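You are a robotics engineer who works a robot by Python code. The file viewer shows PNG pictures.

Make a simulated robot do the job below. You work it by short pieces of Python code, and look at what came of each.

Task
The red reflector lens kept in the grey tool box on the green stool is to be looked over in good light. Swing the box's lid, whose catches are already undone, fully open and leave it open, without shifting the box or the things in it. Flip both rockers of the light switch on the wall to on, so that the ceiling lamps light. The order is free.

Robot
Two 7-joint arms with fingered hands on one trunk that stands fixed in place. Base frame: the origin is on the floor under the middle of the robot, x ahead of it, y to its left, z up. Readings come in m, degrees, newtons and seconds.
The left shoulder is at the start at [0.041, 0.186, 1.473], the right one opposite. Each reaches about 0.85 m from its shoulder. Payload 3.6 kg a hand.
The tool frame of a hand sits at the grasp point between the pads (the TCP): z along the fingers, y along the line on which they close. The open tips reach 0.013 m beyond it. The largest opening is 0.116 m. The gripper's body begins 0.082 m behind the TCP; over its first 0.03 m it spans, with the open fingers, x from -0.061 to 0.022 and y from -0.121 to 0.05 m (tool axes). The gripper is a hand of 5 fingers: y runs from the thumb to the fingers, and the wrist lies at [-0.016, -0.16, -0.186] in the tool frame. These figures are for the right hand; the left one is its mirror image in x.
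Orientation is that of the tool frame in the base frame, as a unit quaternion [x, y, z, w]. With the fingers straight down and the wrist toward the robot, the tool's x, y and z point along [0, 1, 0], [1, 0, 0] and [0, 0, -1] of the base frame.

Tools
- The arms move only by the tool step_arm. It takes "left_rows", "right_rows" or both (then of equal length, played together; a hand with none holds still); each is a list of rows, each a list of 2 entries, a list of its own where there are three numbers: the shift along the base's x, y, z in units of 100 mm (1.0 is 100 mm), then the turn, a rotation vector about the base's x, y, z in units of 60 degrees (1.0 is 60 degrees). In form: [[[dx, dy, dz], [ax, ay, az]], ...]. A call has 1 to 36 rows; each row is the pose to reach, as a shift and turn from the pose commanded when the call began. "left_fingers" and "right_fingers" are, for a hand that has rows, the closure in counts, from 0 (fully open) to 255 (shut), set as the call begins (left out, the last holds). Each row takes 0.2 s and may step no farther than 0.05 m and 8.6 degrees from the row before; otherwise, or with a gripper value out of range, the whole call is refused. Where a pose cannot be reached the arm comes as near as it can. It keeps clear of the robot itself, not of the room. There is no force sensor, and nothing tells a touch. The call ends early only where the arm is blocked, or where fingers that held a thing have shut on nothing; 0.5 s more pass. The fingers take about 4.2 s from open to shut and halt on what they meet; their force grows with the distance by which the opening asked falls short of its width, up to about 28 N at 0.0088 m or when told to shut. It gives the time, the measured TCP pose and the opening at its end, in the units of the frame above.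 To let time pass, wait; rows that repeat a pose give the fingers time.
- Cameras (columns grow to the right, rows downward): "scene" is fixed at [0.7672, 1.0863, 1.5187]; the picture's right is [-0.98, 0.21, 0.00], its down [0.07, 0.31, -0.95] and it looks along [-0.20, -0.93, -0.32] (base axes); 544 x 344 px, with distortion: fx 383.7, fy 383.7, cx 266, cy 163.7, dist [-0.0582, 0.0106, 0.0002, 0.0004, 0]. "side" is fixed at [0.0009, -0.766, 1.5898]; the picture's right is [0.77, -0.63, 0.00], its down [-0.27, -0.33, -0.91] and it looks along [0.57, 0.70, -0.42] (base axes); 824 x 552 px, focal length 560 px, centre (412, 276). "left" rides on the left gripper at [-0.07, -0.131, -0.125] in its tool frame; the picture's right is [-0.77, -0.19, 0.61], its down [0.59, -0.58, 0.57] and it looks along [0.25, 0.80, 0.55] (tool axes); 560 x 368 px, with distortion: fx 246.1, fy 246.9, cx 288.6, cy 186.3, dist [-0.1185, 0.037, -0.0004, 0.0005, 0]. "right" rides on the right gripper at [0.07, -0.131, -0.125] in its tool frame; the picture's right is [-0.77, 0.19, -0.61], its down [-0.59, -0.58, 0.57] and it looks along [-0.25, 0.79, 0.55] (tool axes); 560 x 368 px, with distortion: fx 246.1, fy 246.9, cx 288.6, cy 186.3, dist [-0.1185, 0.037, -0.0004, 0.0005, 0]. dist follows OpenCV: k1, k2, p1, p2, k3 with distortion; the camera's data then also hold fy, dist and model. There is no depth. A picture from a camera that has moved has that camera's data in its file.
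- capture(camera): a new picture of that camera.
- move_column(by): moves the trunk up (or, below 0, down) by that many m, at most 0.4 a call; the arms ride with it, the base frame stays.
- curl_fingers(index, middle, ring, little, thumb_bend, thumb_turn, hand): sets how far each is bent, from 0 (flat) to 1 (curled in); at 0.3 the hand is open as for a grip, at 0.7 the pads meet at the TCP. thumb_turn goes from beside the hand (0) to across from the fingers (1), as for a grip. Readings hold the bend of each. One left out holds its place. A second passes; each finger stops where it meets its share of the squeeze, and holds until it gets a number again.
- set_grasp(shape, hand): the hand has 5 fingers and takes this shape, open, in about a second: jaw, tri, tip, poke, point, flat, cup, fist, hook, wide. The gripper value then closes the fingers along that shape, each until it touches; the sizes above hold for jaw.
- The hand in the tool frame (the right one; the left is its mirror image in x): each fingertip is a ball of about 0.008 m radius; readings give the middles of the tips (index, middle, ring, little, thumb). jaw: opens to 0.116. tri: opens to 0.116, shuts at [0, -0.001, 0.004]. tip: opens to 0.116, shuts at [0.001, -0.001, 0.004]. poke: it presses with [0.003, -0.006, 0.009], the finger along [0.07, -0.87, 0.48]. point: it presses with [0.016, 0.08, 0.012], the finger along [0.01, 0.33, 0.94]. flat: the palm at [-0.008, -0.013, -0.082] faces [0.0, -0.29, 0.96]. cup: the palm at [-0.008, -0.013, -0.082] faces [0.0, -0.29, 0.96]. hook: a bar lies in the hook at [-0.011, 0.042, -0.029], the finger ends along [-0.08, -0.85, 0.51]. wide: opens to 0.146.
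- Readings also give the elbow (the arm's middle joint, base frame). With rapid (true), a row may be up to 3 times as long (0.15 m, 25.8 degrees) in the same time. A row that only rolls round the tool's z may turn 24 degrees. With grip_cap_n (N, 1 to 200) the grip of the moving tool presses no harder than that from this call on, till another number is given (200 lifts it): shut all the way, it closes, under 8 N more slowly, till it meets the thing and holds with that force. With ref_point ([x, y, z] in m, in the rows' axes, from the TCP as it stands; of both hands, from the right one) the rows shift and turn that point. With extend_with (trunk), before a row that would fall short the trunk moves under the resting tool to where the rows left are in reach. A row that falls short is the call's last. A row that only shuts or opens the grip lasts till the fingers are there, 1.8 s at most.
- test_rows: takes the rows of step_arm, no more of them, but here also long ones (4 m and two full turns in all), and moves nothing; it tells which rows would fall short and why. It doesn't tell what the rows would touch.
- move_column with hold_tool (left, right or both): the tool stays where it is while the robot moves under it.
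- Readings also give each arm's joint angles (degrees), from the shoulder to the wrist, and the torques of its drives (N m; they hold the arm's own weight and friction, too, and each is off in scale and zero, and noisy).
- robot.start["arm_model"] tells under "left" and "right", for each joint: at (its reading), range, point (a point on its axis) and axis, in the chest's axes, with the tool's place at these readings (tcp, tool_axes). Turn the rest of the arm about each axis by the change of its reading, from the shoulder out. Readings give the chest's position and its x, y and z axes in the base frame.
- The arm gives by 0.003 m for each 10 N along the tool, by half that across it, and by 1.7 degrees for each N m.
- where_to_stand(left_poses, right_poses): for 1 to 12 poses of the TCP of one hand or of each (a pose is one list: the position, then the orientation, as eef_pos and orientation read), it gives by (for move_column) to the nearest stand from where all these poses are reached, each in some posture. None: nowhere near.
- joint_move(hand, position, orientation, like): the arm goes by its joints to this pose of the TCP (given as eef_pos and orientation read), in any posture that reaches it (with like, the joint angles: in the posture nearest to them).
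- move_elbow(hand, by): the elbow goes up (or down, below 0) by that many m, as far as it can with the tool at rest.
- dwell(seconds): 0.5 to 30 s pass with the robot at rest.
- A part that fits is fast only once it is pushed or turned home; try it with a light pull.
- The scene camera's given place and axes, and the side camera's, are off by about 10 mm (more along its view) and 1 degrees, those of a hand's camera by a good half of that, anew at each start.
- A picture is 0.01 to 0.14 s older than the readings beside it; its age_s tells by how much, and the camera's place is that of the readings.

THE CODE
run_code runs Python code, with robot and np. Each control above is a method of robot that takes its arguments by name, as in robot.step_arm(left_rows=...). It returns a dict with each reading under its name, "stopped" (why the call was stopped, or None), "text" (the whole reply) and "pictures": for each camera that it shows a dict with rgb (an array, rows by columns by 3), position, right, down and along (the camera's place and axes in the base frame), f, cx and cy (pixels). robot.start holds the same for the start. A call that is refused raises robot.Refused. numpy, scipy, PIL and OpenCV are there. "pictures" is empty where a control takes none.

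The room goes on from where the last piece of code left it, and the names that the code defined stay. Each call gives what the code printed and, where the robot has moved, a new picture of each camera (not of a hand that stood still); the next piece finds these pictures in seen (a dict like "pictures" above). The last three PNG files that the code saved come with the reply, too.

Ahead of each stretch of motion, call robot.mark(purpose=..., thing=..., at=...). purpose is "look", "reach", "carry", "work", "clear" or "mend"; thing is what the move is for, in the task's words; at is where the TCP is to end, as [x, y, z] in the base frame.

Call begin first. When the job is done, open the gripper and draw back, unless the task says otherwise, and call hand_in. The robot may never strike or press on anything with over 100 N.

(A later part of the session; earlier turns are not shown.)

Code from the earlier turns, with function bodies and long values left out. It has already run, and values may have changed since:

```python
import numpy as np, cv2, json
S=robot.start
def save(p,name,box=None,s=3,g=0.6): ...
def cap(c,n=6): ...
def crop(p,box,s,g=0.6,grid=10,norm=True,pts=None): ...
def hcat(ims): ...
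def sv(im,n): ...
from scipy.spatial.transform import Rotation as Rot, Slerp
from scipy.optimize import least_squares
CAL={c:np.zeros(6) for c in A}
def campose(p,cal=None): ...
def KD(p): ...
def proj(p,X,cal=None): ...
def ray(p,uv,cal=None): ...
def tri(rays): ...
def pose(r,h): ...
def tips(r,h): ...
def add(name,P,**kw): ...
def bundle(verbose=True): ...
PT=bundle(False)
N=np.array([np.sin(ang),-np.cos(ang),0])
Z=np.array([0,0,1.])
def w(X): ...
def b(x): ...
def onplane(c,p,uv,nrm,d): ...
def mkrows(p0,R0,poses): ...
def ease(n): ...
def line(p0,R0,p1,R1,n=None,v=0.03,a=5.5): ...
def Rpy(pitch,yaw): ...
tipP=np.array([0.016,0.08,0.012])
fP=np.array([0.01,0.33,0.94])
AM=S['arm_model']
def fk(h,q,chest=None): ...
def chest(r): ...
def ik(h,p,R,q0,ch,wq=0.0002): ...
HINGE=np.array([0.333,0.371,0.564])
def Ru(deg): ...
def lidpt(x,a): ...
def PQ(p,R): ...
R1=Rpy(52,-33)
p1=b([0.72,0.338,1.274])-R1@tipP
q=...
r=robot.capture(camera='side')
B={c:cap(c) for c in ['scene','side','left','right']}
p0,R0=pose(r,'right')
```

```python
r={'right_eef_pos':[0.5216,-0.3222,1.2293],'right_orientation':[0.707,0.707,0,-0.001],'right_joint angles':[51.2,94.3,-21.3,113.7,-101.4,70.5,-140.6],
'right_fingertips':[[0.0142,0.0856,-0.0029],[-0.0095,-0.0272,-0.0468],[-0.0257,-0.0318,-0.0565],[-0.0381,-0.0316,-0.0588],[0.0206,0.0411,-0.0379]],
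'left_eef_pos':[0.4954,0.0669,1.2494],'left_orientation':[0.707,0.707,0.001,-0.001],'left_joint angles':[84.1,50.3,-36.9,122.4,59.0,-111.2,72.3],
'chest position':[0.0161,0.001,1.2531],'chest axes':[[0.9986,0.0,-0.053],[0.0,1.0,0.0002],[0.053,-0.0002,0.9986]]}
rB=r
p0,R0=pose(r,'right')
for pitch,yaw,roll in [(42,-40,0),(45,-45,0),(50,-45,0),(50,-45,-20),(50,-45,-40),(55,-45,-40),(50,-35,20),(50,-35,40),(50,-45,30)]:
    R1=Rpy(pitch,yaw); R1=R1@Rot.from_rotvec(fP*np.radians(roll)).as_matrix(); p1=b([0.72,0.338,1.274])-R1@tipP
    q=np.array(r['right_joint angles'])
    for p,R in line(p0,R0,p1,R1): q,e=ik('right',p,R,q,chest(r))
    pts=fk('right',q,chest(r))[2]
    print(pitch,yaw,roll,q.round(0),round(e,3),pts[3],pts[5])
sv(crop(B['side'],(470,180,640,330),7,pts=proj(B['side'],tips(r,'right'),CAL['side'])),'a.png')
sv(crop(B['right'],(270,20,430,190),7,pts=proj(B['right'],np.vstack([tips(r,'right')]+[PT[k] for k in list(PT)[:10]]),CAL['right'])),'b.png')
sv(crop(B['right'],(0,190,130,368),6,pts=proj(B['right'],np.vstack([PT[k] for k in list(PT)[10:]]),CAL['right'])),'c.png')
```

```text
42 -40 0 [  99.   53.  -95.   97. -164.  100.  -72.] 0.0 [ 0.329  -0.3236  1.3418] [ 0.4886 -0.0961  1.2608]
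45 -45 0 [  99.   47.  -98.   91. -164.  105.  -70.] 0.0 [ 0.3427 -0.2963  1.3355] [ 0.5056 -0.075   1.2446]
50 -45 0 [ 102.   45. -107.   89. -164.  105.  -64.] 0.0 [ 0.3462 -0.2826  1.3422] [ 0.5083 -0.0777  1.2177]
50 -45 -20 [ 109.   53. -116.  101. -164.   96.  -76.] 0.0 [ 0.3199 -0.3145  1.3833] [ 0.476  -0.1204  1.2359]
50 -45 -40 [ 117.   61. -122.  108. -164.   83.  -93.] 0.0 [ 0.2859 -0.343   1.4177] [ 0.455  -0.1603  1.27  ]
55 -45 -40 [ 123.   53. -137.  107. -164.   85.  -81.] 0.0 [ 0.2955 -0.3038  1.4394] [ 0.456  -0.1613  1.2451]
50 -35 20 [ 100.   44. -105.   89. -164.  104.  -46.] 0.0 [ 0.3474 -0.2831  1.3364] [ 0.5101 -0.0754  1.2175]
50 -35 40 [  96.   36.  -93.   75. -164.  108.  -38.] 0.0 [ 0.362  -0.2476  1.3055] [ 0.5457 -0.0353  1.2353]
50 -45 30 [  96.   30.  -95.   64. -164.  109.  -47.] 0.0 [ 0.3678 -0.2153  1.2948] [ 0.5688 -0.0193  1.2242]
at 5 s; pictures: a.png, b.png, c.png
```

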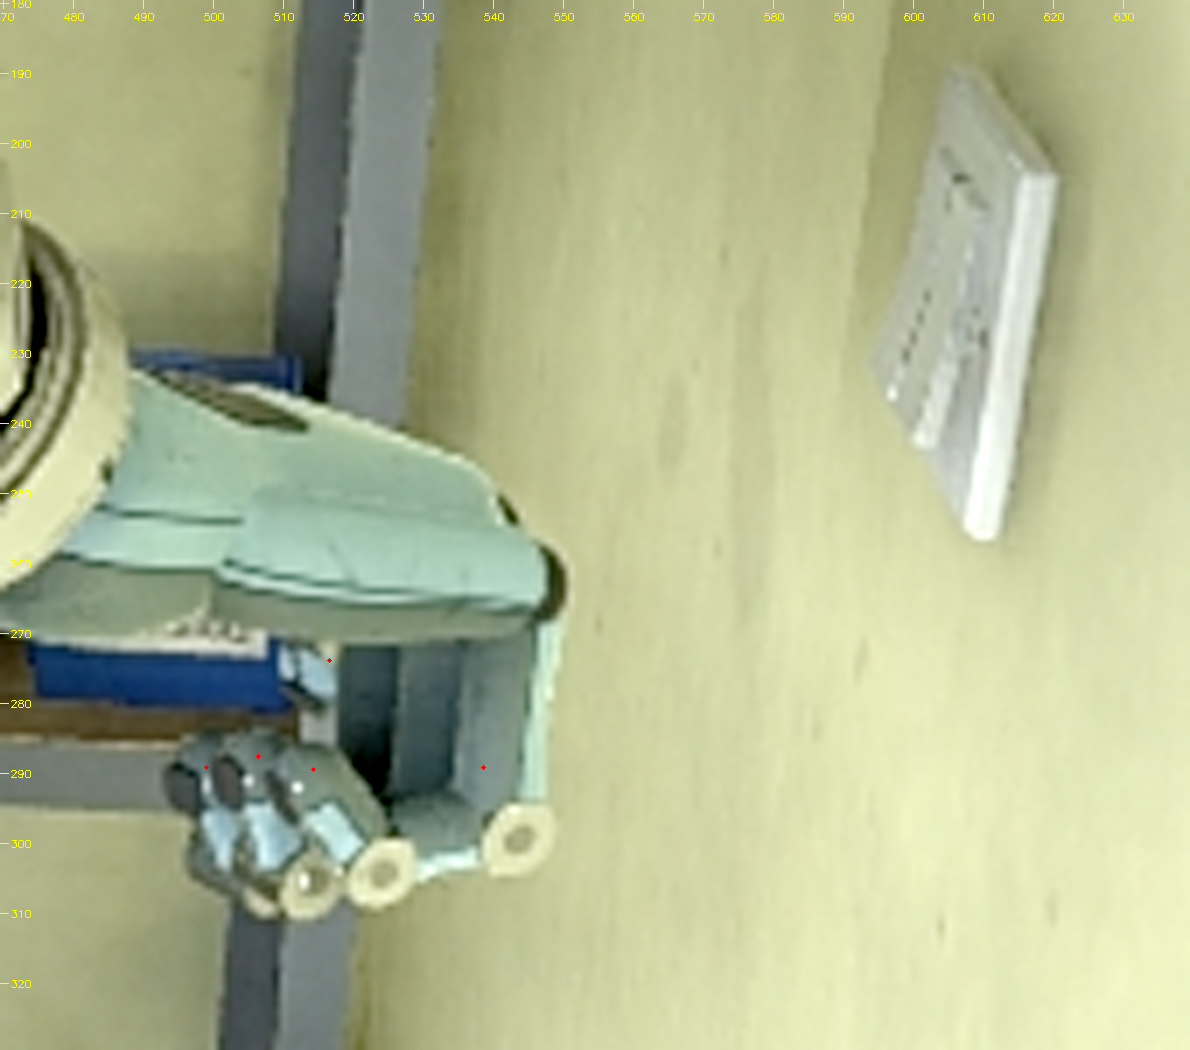

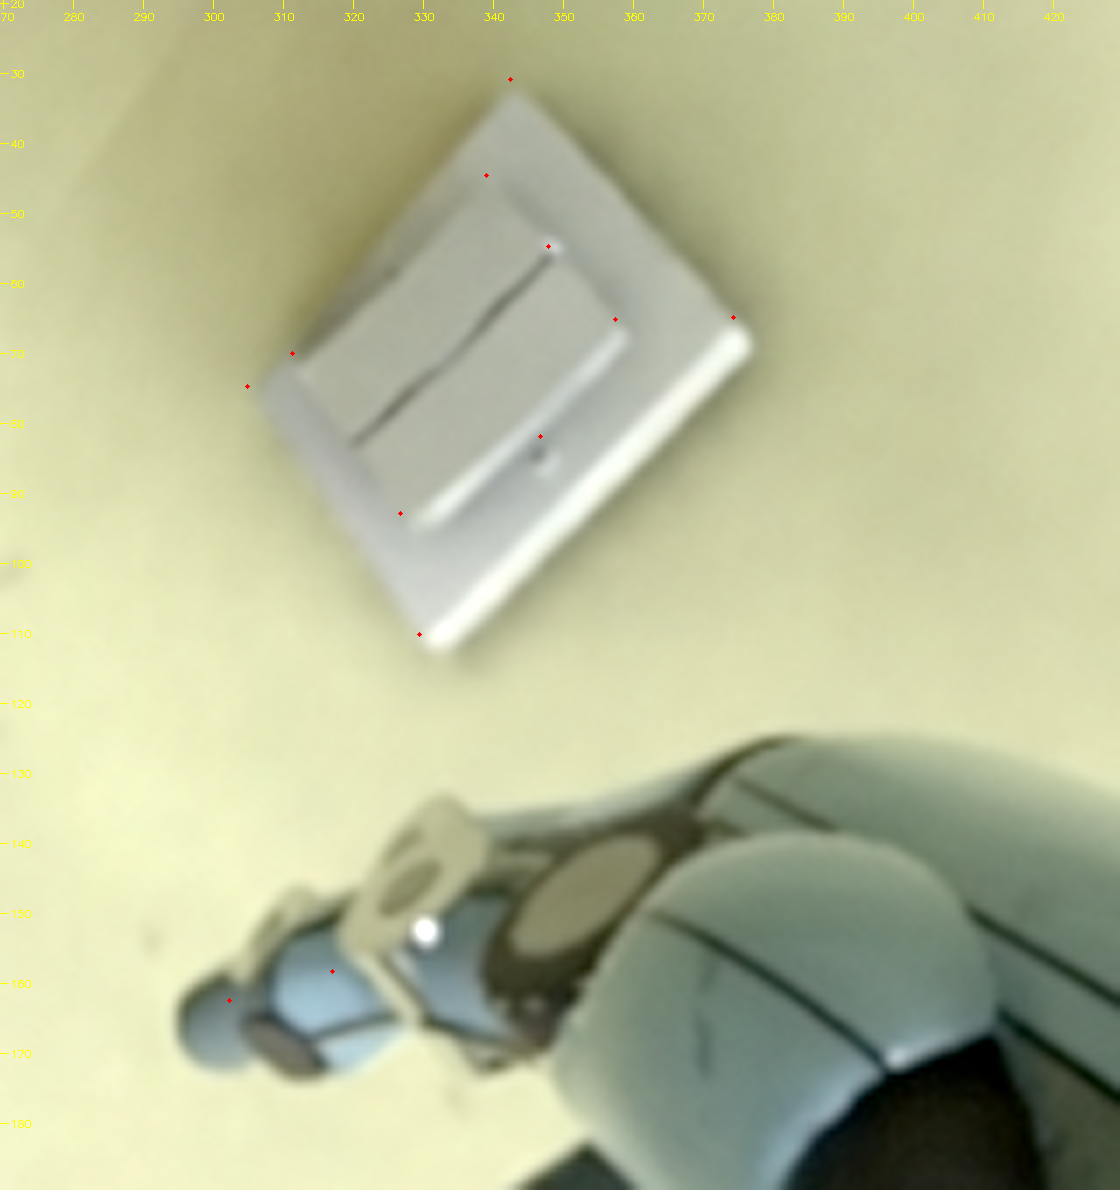

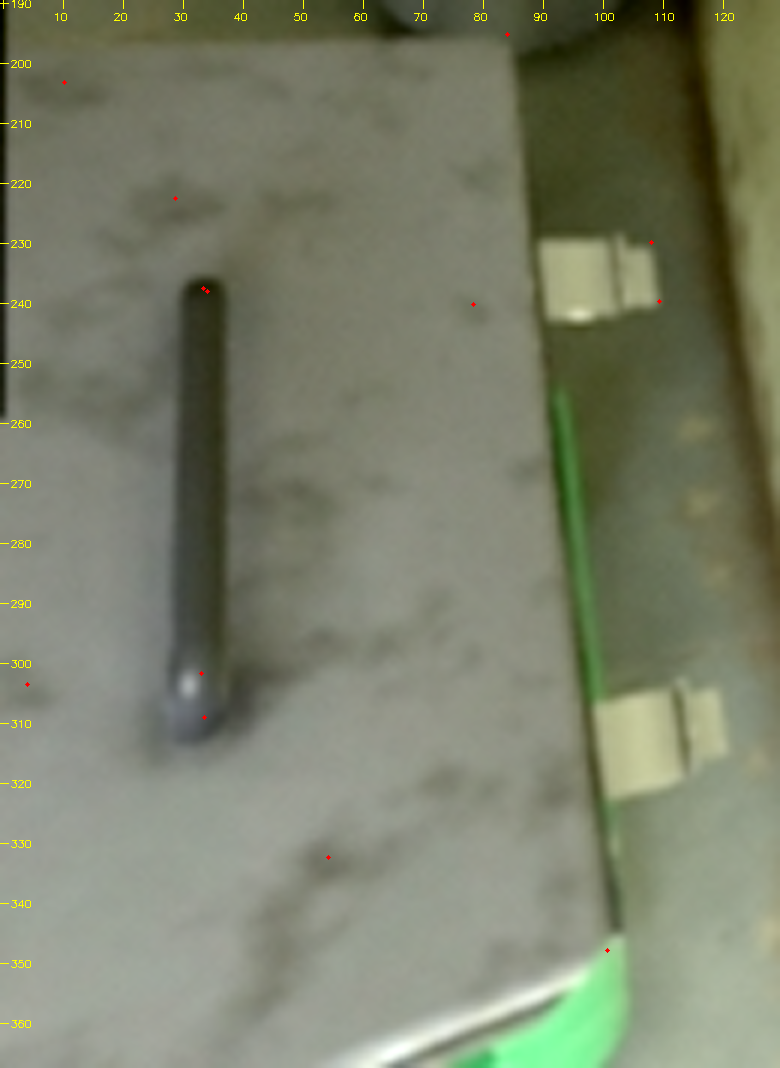

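```python
add('TL',B,right=(343,32)); add('TR',B,right=(374.5,66)); add('BR',B,right=(330.3,111.5)); add('BL',B,right=(305.5,76))
add('gapT',B,right=(348.3,56)); add('rBR',B,right=(328,94.3)); add('rTR',B,right=(358,66.7));add('rBL',B,right=(311.8,72))
add('FL',B,right=(85,196)); add('s6',B,right=(54.5,332.5)); add('s5',B,right=(78.6,241)); add('s1',B,right=(28.8,223.7)); add('FR',B,right=(100.5,348.5))
PT=bundle(False)
for n in PT: print(n,w(PT[n]))
CMD={'right':pose(rB,'right'),'left':pose(rB,'left')}
LOG=[]
def go(right=None,left=None,test=False,**kw):
    a={}
    if right: a['right_rows']=mkrows(*CMD['right'],right)
    if left: a['left_rows']=mkrows(*CMD['left'],left)
    if test: return robot.test_rows(**a)['text']
    r=robot.step_arm(**a,**kw); LOG.append(r)
    if r['stopped']: print('STOPPED',r['stopped'])
    for h,ps in (('right',right),('left',left)):
        if ps:
            CMD[h]=ps[-1] if not r['stopped'] else pose(r,h)
            p,R=pose(r,h); print(h,'tcp(w)',w(p),'err',w(p-ps[-1][0]),np.degrees(Rot.from_matrix(R@ps[-1][1].T).magnitude()).round(2),'q',r[h+'_joint angles'],'tq',r[h+'_joint torques'],'bend',r[h+'_bend'])
    return r
cP=np.array([0.015,0.080,0.003])
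Rs=Rpy(42,-40); p1=b([0.72,0.338,1.275])-Rs@cP
path=line(*CMD['right'],p1,Rs,n=13)
t=go(right=path,test=True); print(t)
if 'every row' in t:
    robot.mark(purpose='reach',thing='right rocker of the light switch',at=list(map(float,p1)))
    r=go(right=path); print(r['text']); print(w(tips(r,'right')))
    C={c:cap(c) for c in ['scene','side','left','right']}; rC=r
    sv(crop(C['side'],(540,180,640,280),10,pts=proj(C['side'],tips(r,'right'),CAL['side'])),'a.png')
    sv(crop(C['right'],(220,70,380,230),7,pts=proj(C['right'],np.vstack([tips(r,'right')]+[PT[k] for k in list(PT)[:10]]),CAL['right'])),'b.png')
    sv(crop(C['scene'],(155,80,235,140),14,pts=proj(C['scene'],tips(r,'right'),CAL['scene'])),'c.png')
```

```text
TL [0.7623 0.3921 1.3336]
TR [0.7617 0.3089 1.3342]
BL [0.7634 0.3935 1.2479]
BR [0.7623 0.3092 1.2482]
screw [0.7596 0.3205 1.2931]
gapT [0.7577 0.3502 1.3179]
rBL [0.7507 0.3776 1.2643]
rBR [0.7511 0.326  1.2634]
rTL [0.7579 0.3756 1.3178]
rTR [0.7582 0.3258 1.3183]
FL [0.545  0.5687 0.6143]
HL [0.3354 0.5669 0.6122]
FR [0.5445 0.1676 0.6123]
s1 [0.4315 0.4916 0.6155]
s2 [0.3535 0.4838 0.6158]
s3 [0.4006 0.549  0.6132]
s4 [0.4045 0.3117 0.6214]
s5 [0.5235 0.4303 0.6179]
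s6 [0.4719 0.2297 0.6143]
s7 [0.3702 0.2527 0.6153]
footL [0.4413 0.4501 0.6149]
footR [0.4424 0.2873 0.616 ]
bendL [0.4407 0.4377 0.6435]
bendR [0.4418 0.2968 0.6367]
catchLtipL [0.6105 0.4972 0.5238]
catchLtipR [0.6094 0.4608 0.5307]
every row is in reach
right fingertips at the last pose, as now bent (base frame): [[0.747, -0.272, 1.283], [0.644, -0.217, 1.241], [0.627, -0.224, 1.245], [0.617, -0.231, 1.246], [0.707, -0.231, 1.279]]
right tcp(w) [0.6603 0.3182 1.2237] err [0.0002 0.0006 0.    ] 0.35 q [99.9, 52.1, -98.2, 96.1, -163.1, 99.0, -70.0] tq [20.41, 6.73, 3.99, -2.03, -1.63, 0.54, -0.03] bend [0.23, 1.0, 1.0, 1.0, 1.0, 0.88]
t: 7.7
left_eef_pos: [0.4956, 0.0669, 1.2495]
left_orientation: [0.707, 0.707, 0.001, -0.001]
left_finger_gap: 0.1162
left_shape: jaw
left_bend: [0.3, 0.3, 0.3, 0.3, 0.3, 0.98]
left_fingertips: [[-0.009, 0.066, 0.0045], [0.0099, 0.0664, 0.0055], [0.028, 0.0656, -0.0007], [0.044, 0.0662, -0.0195], [0.0003, -0.0671, 0.0036]]
left_joint angles: [84.0, 50.0, -36.5, 122.4, 58.8, -111.5, 72.1]
left_joint torques: [12.78, 5.8, 8.04, 0.21, -1.38, 0.56, -0.15]
left_elbow: [0.3315, 0.3354, 1.2963]
right_eef_pos: [0.6915, -0.2431, 1.2237]
right_orientation: [0.845, 0.395, 0.154, 0.326]
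right_finger_gap: 0.1082
right_shape: point
right_bend: [0.23, 1.0, 1.0, 1.0, 1.0, 0.88]
right_fingertips: [[0.0155, 0.0772, 0.0049], [-0.0101, -0.0266, -0.053], [-0.0252, -0.0305, -0.0607], [-0.038, -0.0317, -0.0659], [0.0184, 0.0295, -0.0364]]
right_joint angles: [99.9, 52.1, -98.2, 96.1, -163.1, 99.0, -70.0]
right_joint torques: [20.41, 6.73, 3.99, -2.03, -1.63, 0.54, -0.03]
right_elbow: [0.331, -0.3245, 1.3426]
right joints allow a turn about the tool's z of: [60.0, -30.0]
trunk travel left (down, up): [-0.445, 0.317]
chest position: [0.0163, -0.0001, 1.2519]
chest axes: [[0.9986, -0.0001, -0.0535], [0.0001, 1.0, 0.0001], [0.0535, -0.0001, 0.9986]]
[[0.7191 0.3391 1.272 ]
 [0.6061 0.303  1.245 ]
 [0.5995 0.2872 1.248 ]
 [0.5963 0.2741 1.251 ]
 [0.656  0.3362 1.2705]]
at 8 s; pictures: scene, right, side, a.png, b.png, c.png
```

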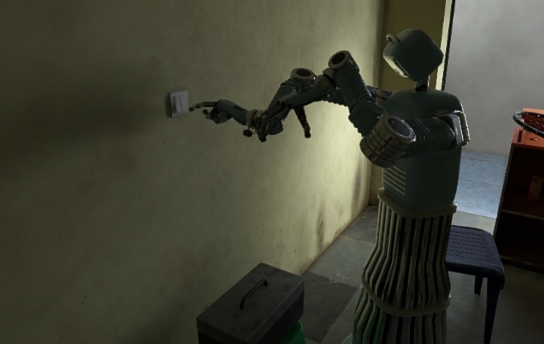

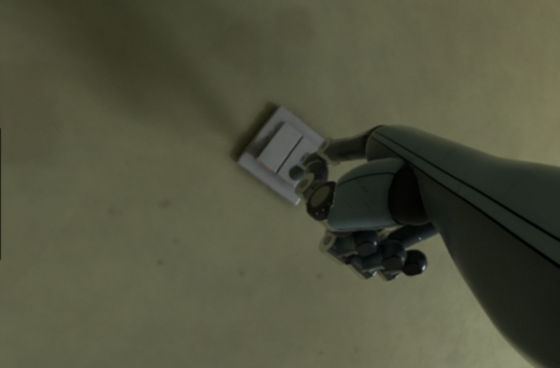

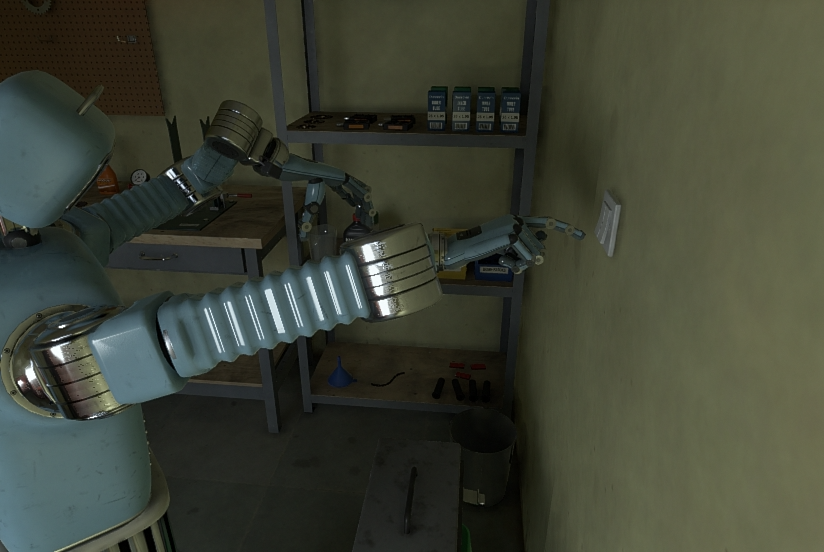

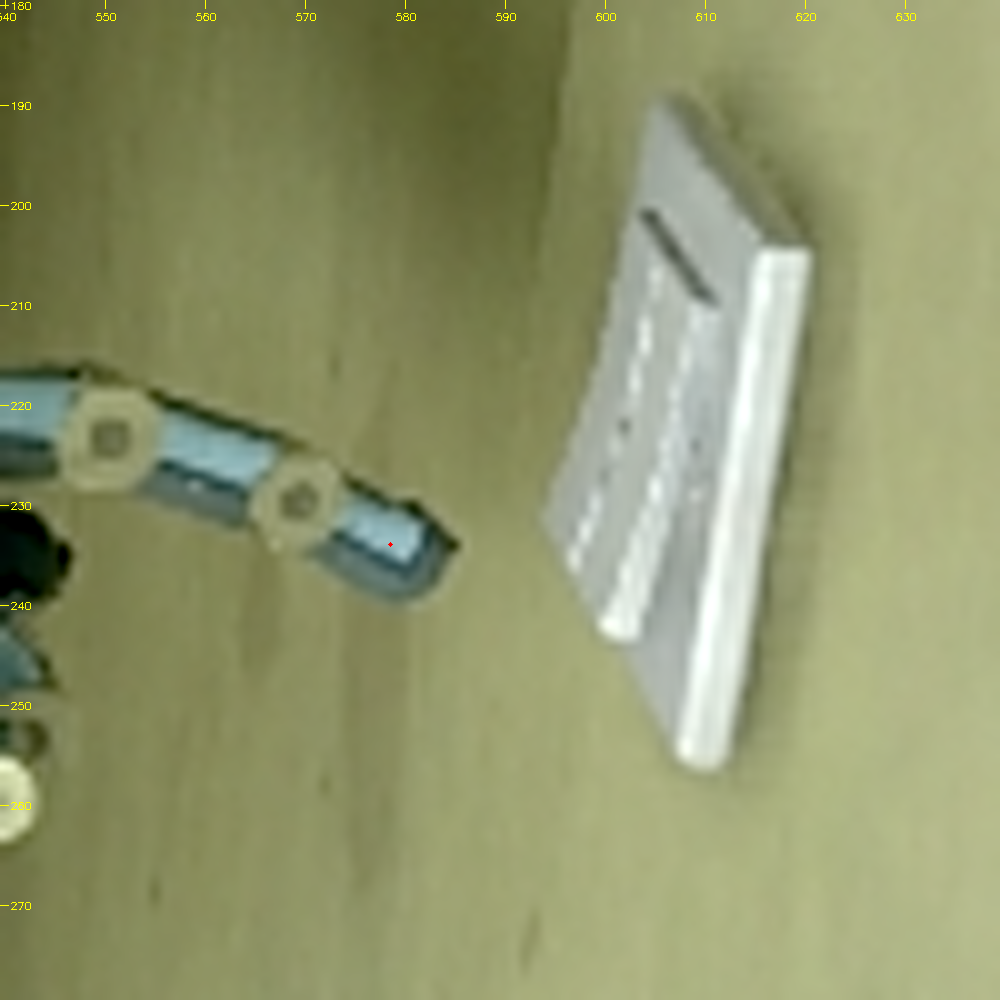

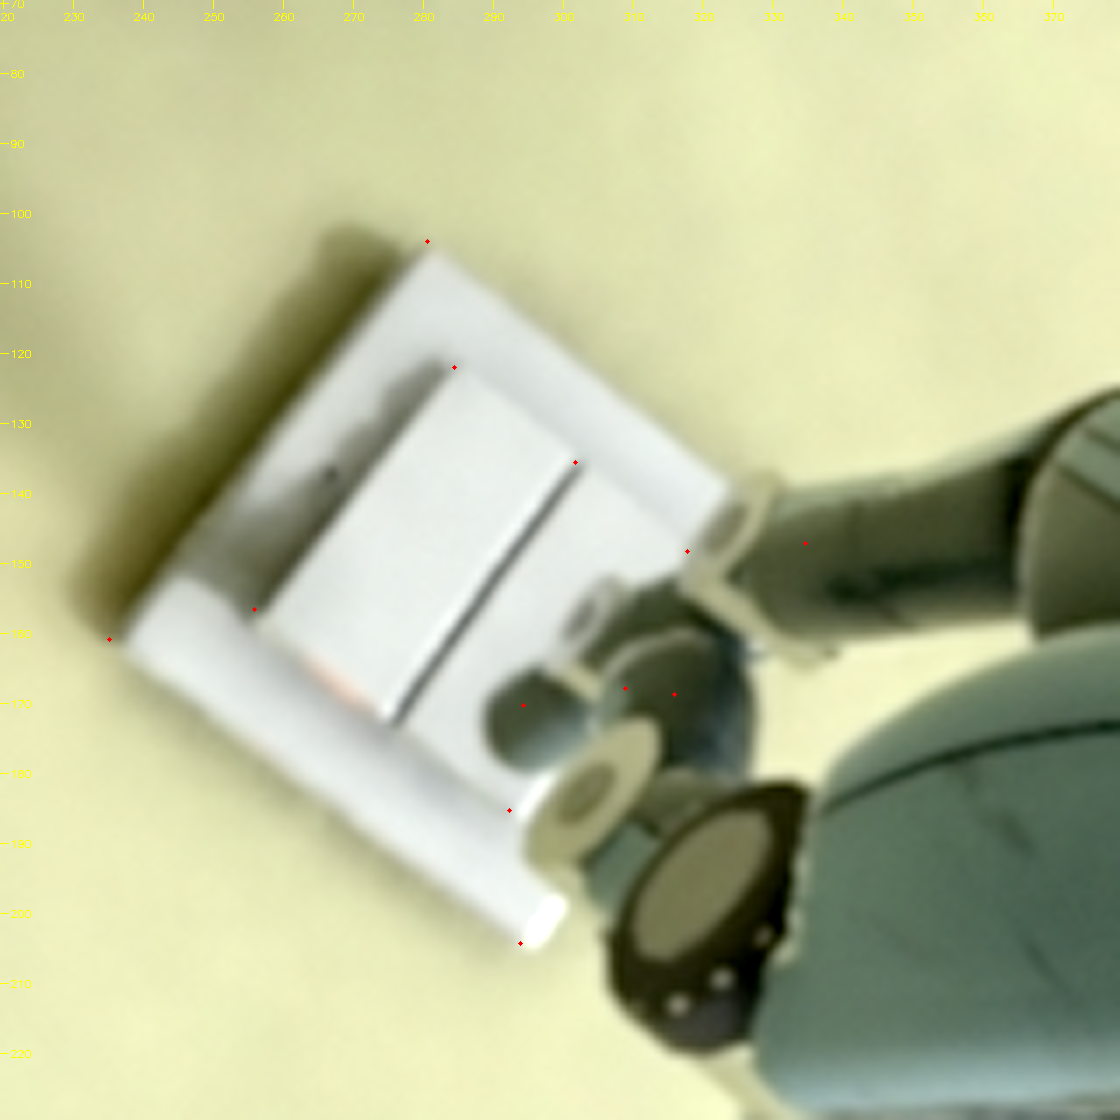

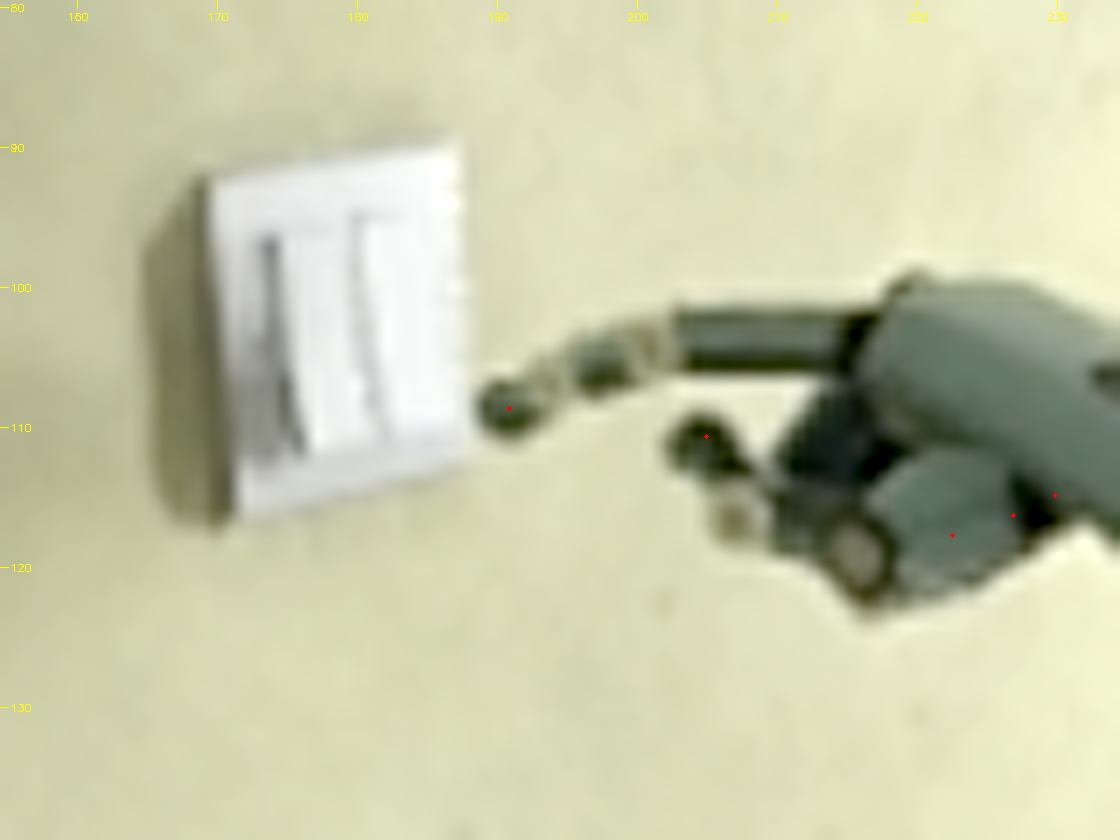

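```python
cP=np.array(rC['right_fingertips'][0])
def tipto(x): return b(x)-Rs@cP
p1=tipto([0.7515,0.338,1.273])
robot.mark(purpose='work',thing='right rocker of the light switch',at=list(map(float,p1)))
r=go(right=line(*CMD['right'],p1,Rs,n=6)); print(w(tips(r,'right'))[0],r['right_fingertips'][0])
D={c:cap(c,3) for c in ['side','right']}
sv(hcat([crop(D['side'],(540,180,640,280),8,pts=proj(D['side'],tips(r,'right'),CAL['side'])),crop(D['right'],(220,70,380,230),5)]),'a.png')
```

```text
right tcp(w) [0.688  0.3181 1.2271] err [-0.0045  0.0009  0.0021] 0.82 q [106.4, 51.1, -109.9, 91.1, -158.1, 91.3, -63.8] tq [20.64, 8.39, 2.87, -4.48, -1.62, 0.71, -0.02] bend [0.25, 1.0, 1.0, 1.0, 1.0, 0.88]
[0.7453 0.3386 1.2734] [0.015, 0.0748, 0.0061]
at 9 s; pictures: scene, right, side, a.png
```

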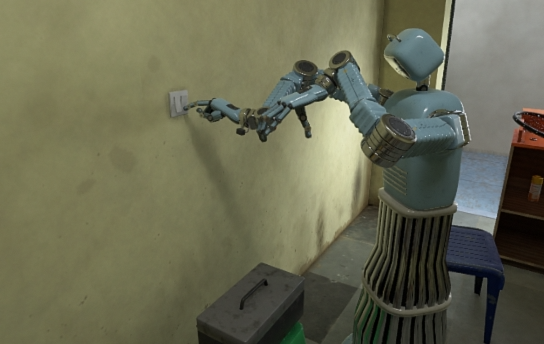

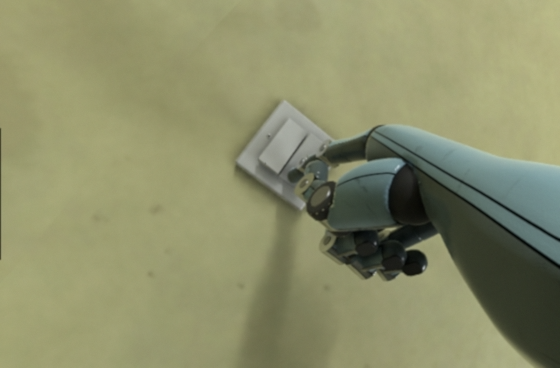

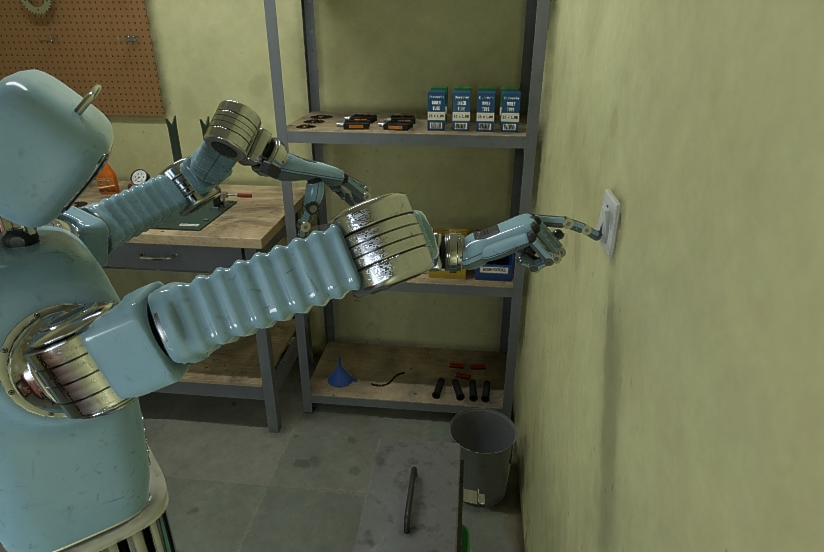

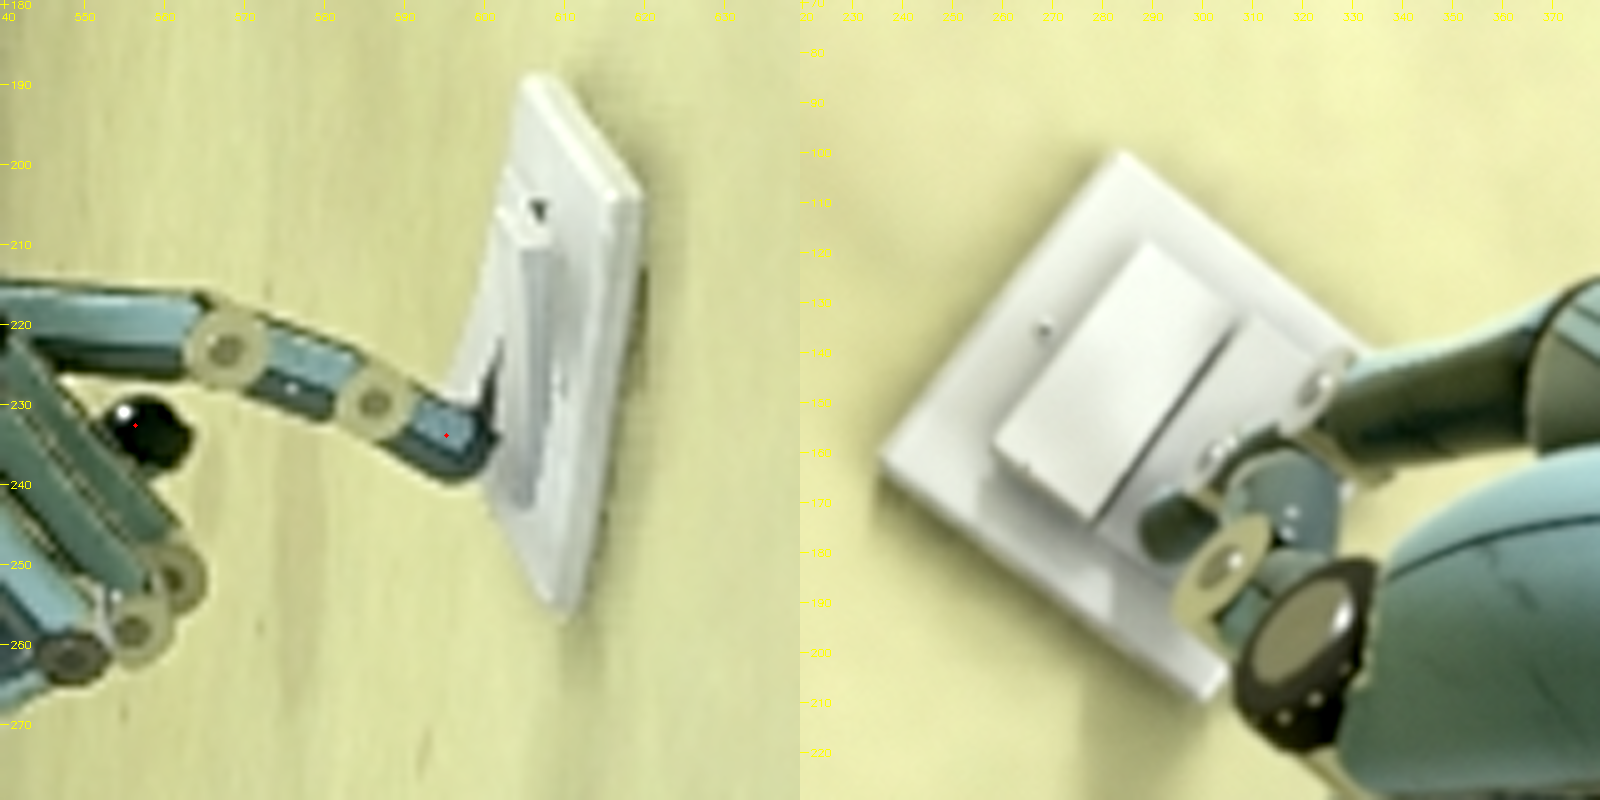

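```python
pts=[[0.745,0.338,1.273],[0.735,0.340,1.273],[0.728,0.347,1.273],[0.727,0.357,1.273],[0.731,0.363,1.273],[0.738,0.3635,1.273],[0.744,0.3635,1.273],[0.7485,0.3635,1.273],[0.7505,0.3635,1.273]]
path=[(tipto(x),Rs) for x in pts]
t=go(right=path,test=True); print(t)
if 'every row' in t:
    robot.mark(purpose='work',thing='left rocker of the light switch',at=list(map(float,path[-1][0])))
    r=go(right=path); print(w(tips(r,'right'))[0],r['right_fingertips'][0])
    D={c:cap(c,5) for c in ['side','right','scene','left']}
    sv(hcat([crop(D['side'],(540,180,640,280),8),crop(D['right'],(220,70,380,230),5)]),'a.png')
    sv(crop(D['scene'],(185,250,320,344),11,g=0.8),'b.png')
    sv(crop(D['side'],(330,400,540,552),7,g=0.8),'c.png')
```

```text
every row is in reach
right fingertips at the last pose, as now bent (base frame): [[0.786, -0.274, 1.271], [0.681, -0.219, 1.247], [0.666, -0.226, 1.249], [0.654, -0.233, 1.253], [0.74, -0.232, 1.273]]
right tcp(w) [0.6881 0.3444 1.2262] err [-0.0034  0.0017  0.0012] 0.82 q [108.4, 45.7, -113.1, 84.8, -154.5, 88.7, -62.9] tq [20.94, 10.45, 2.14, -5.29, -1.62, 0.86, 0.02] bend [0.24, 1.0, 1.0, 1.0, 1.0, 0.88]
[0.7445 0.3642 1.2727] [0.0144, 0.0742, 0.0053]
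at 12 s; pictures: scene, right, side, a.png, b.png, c.png
```

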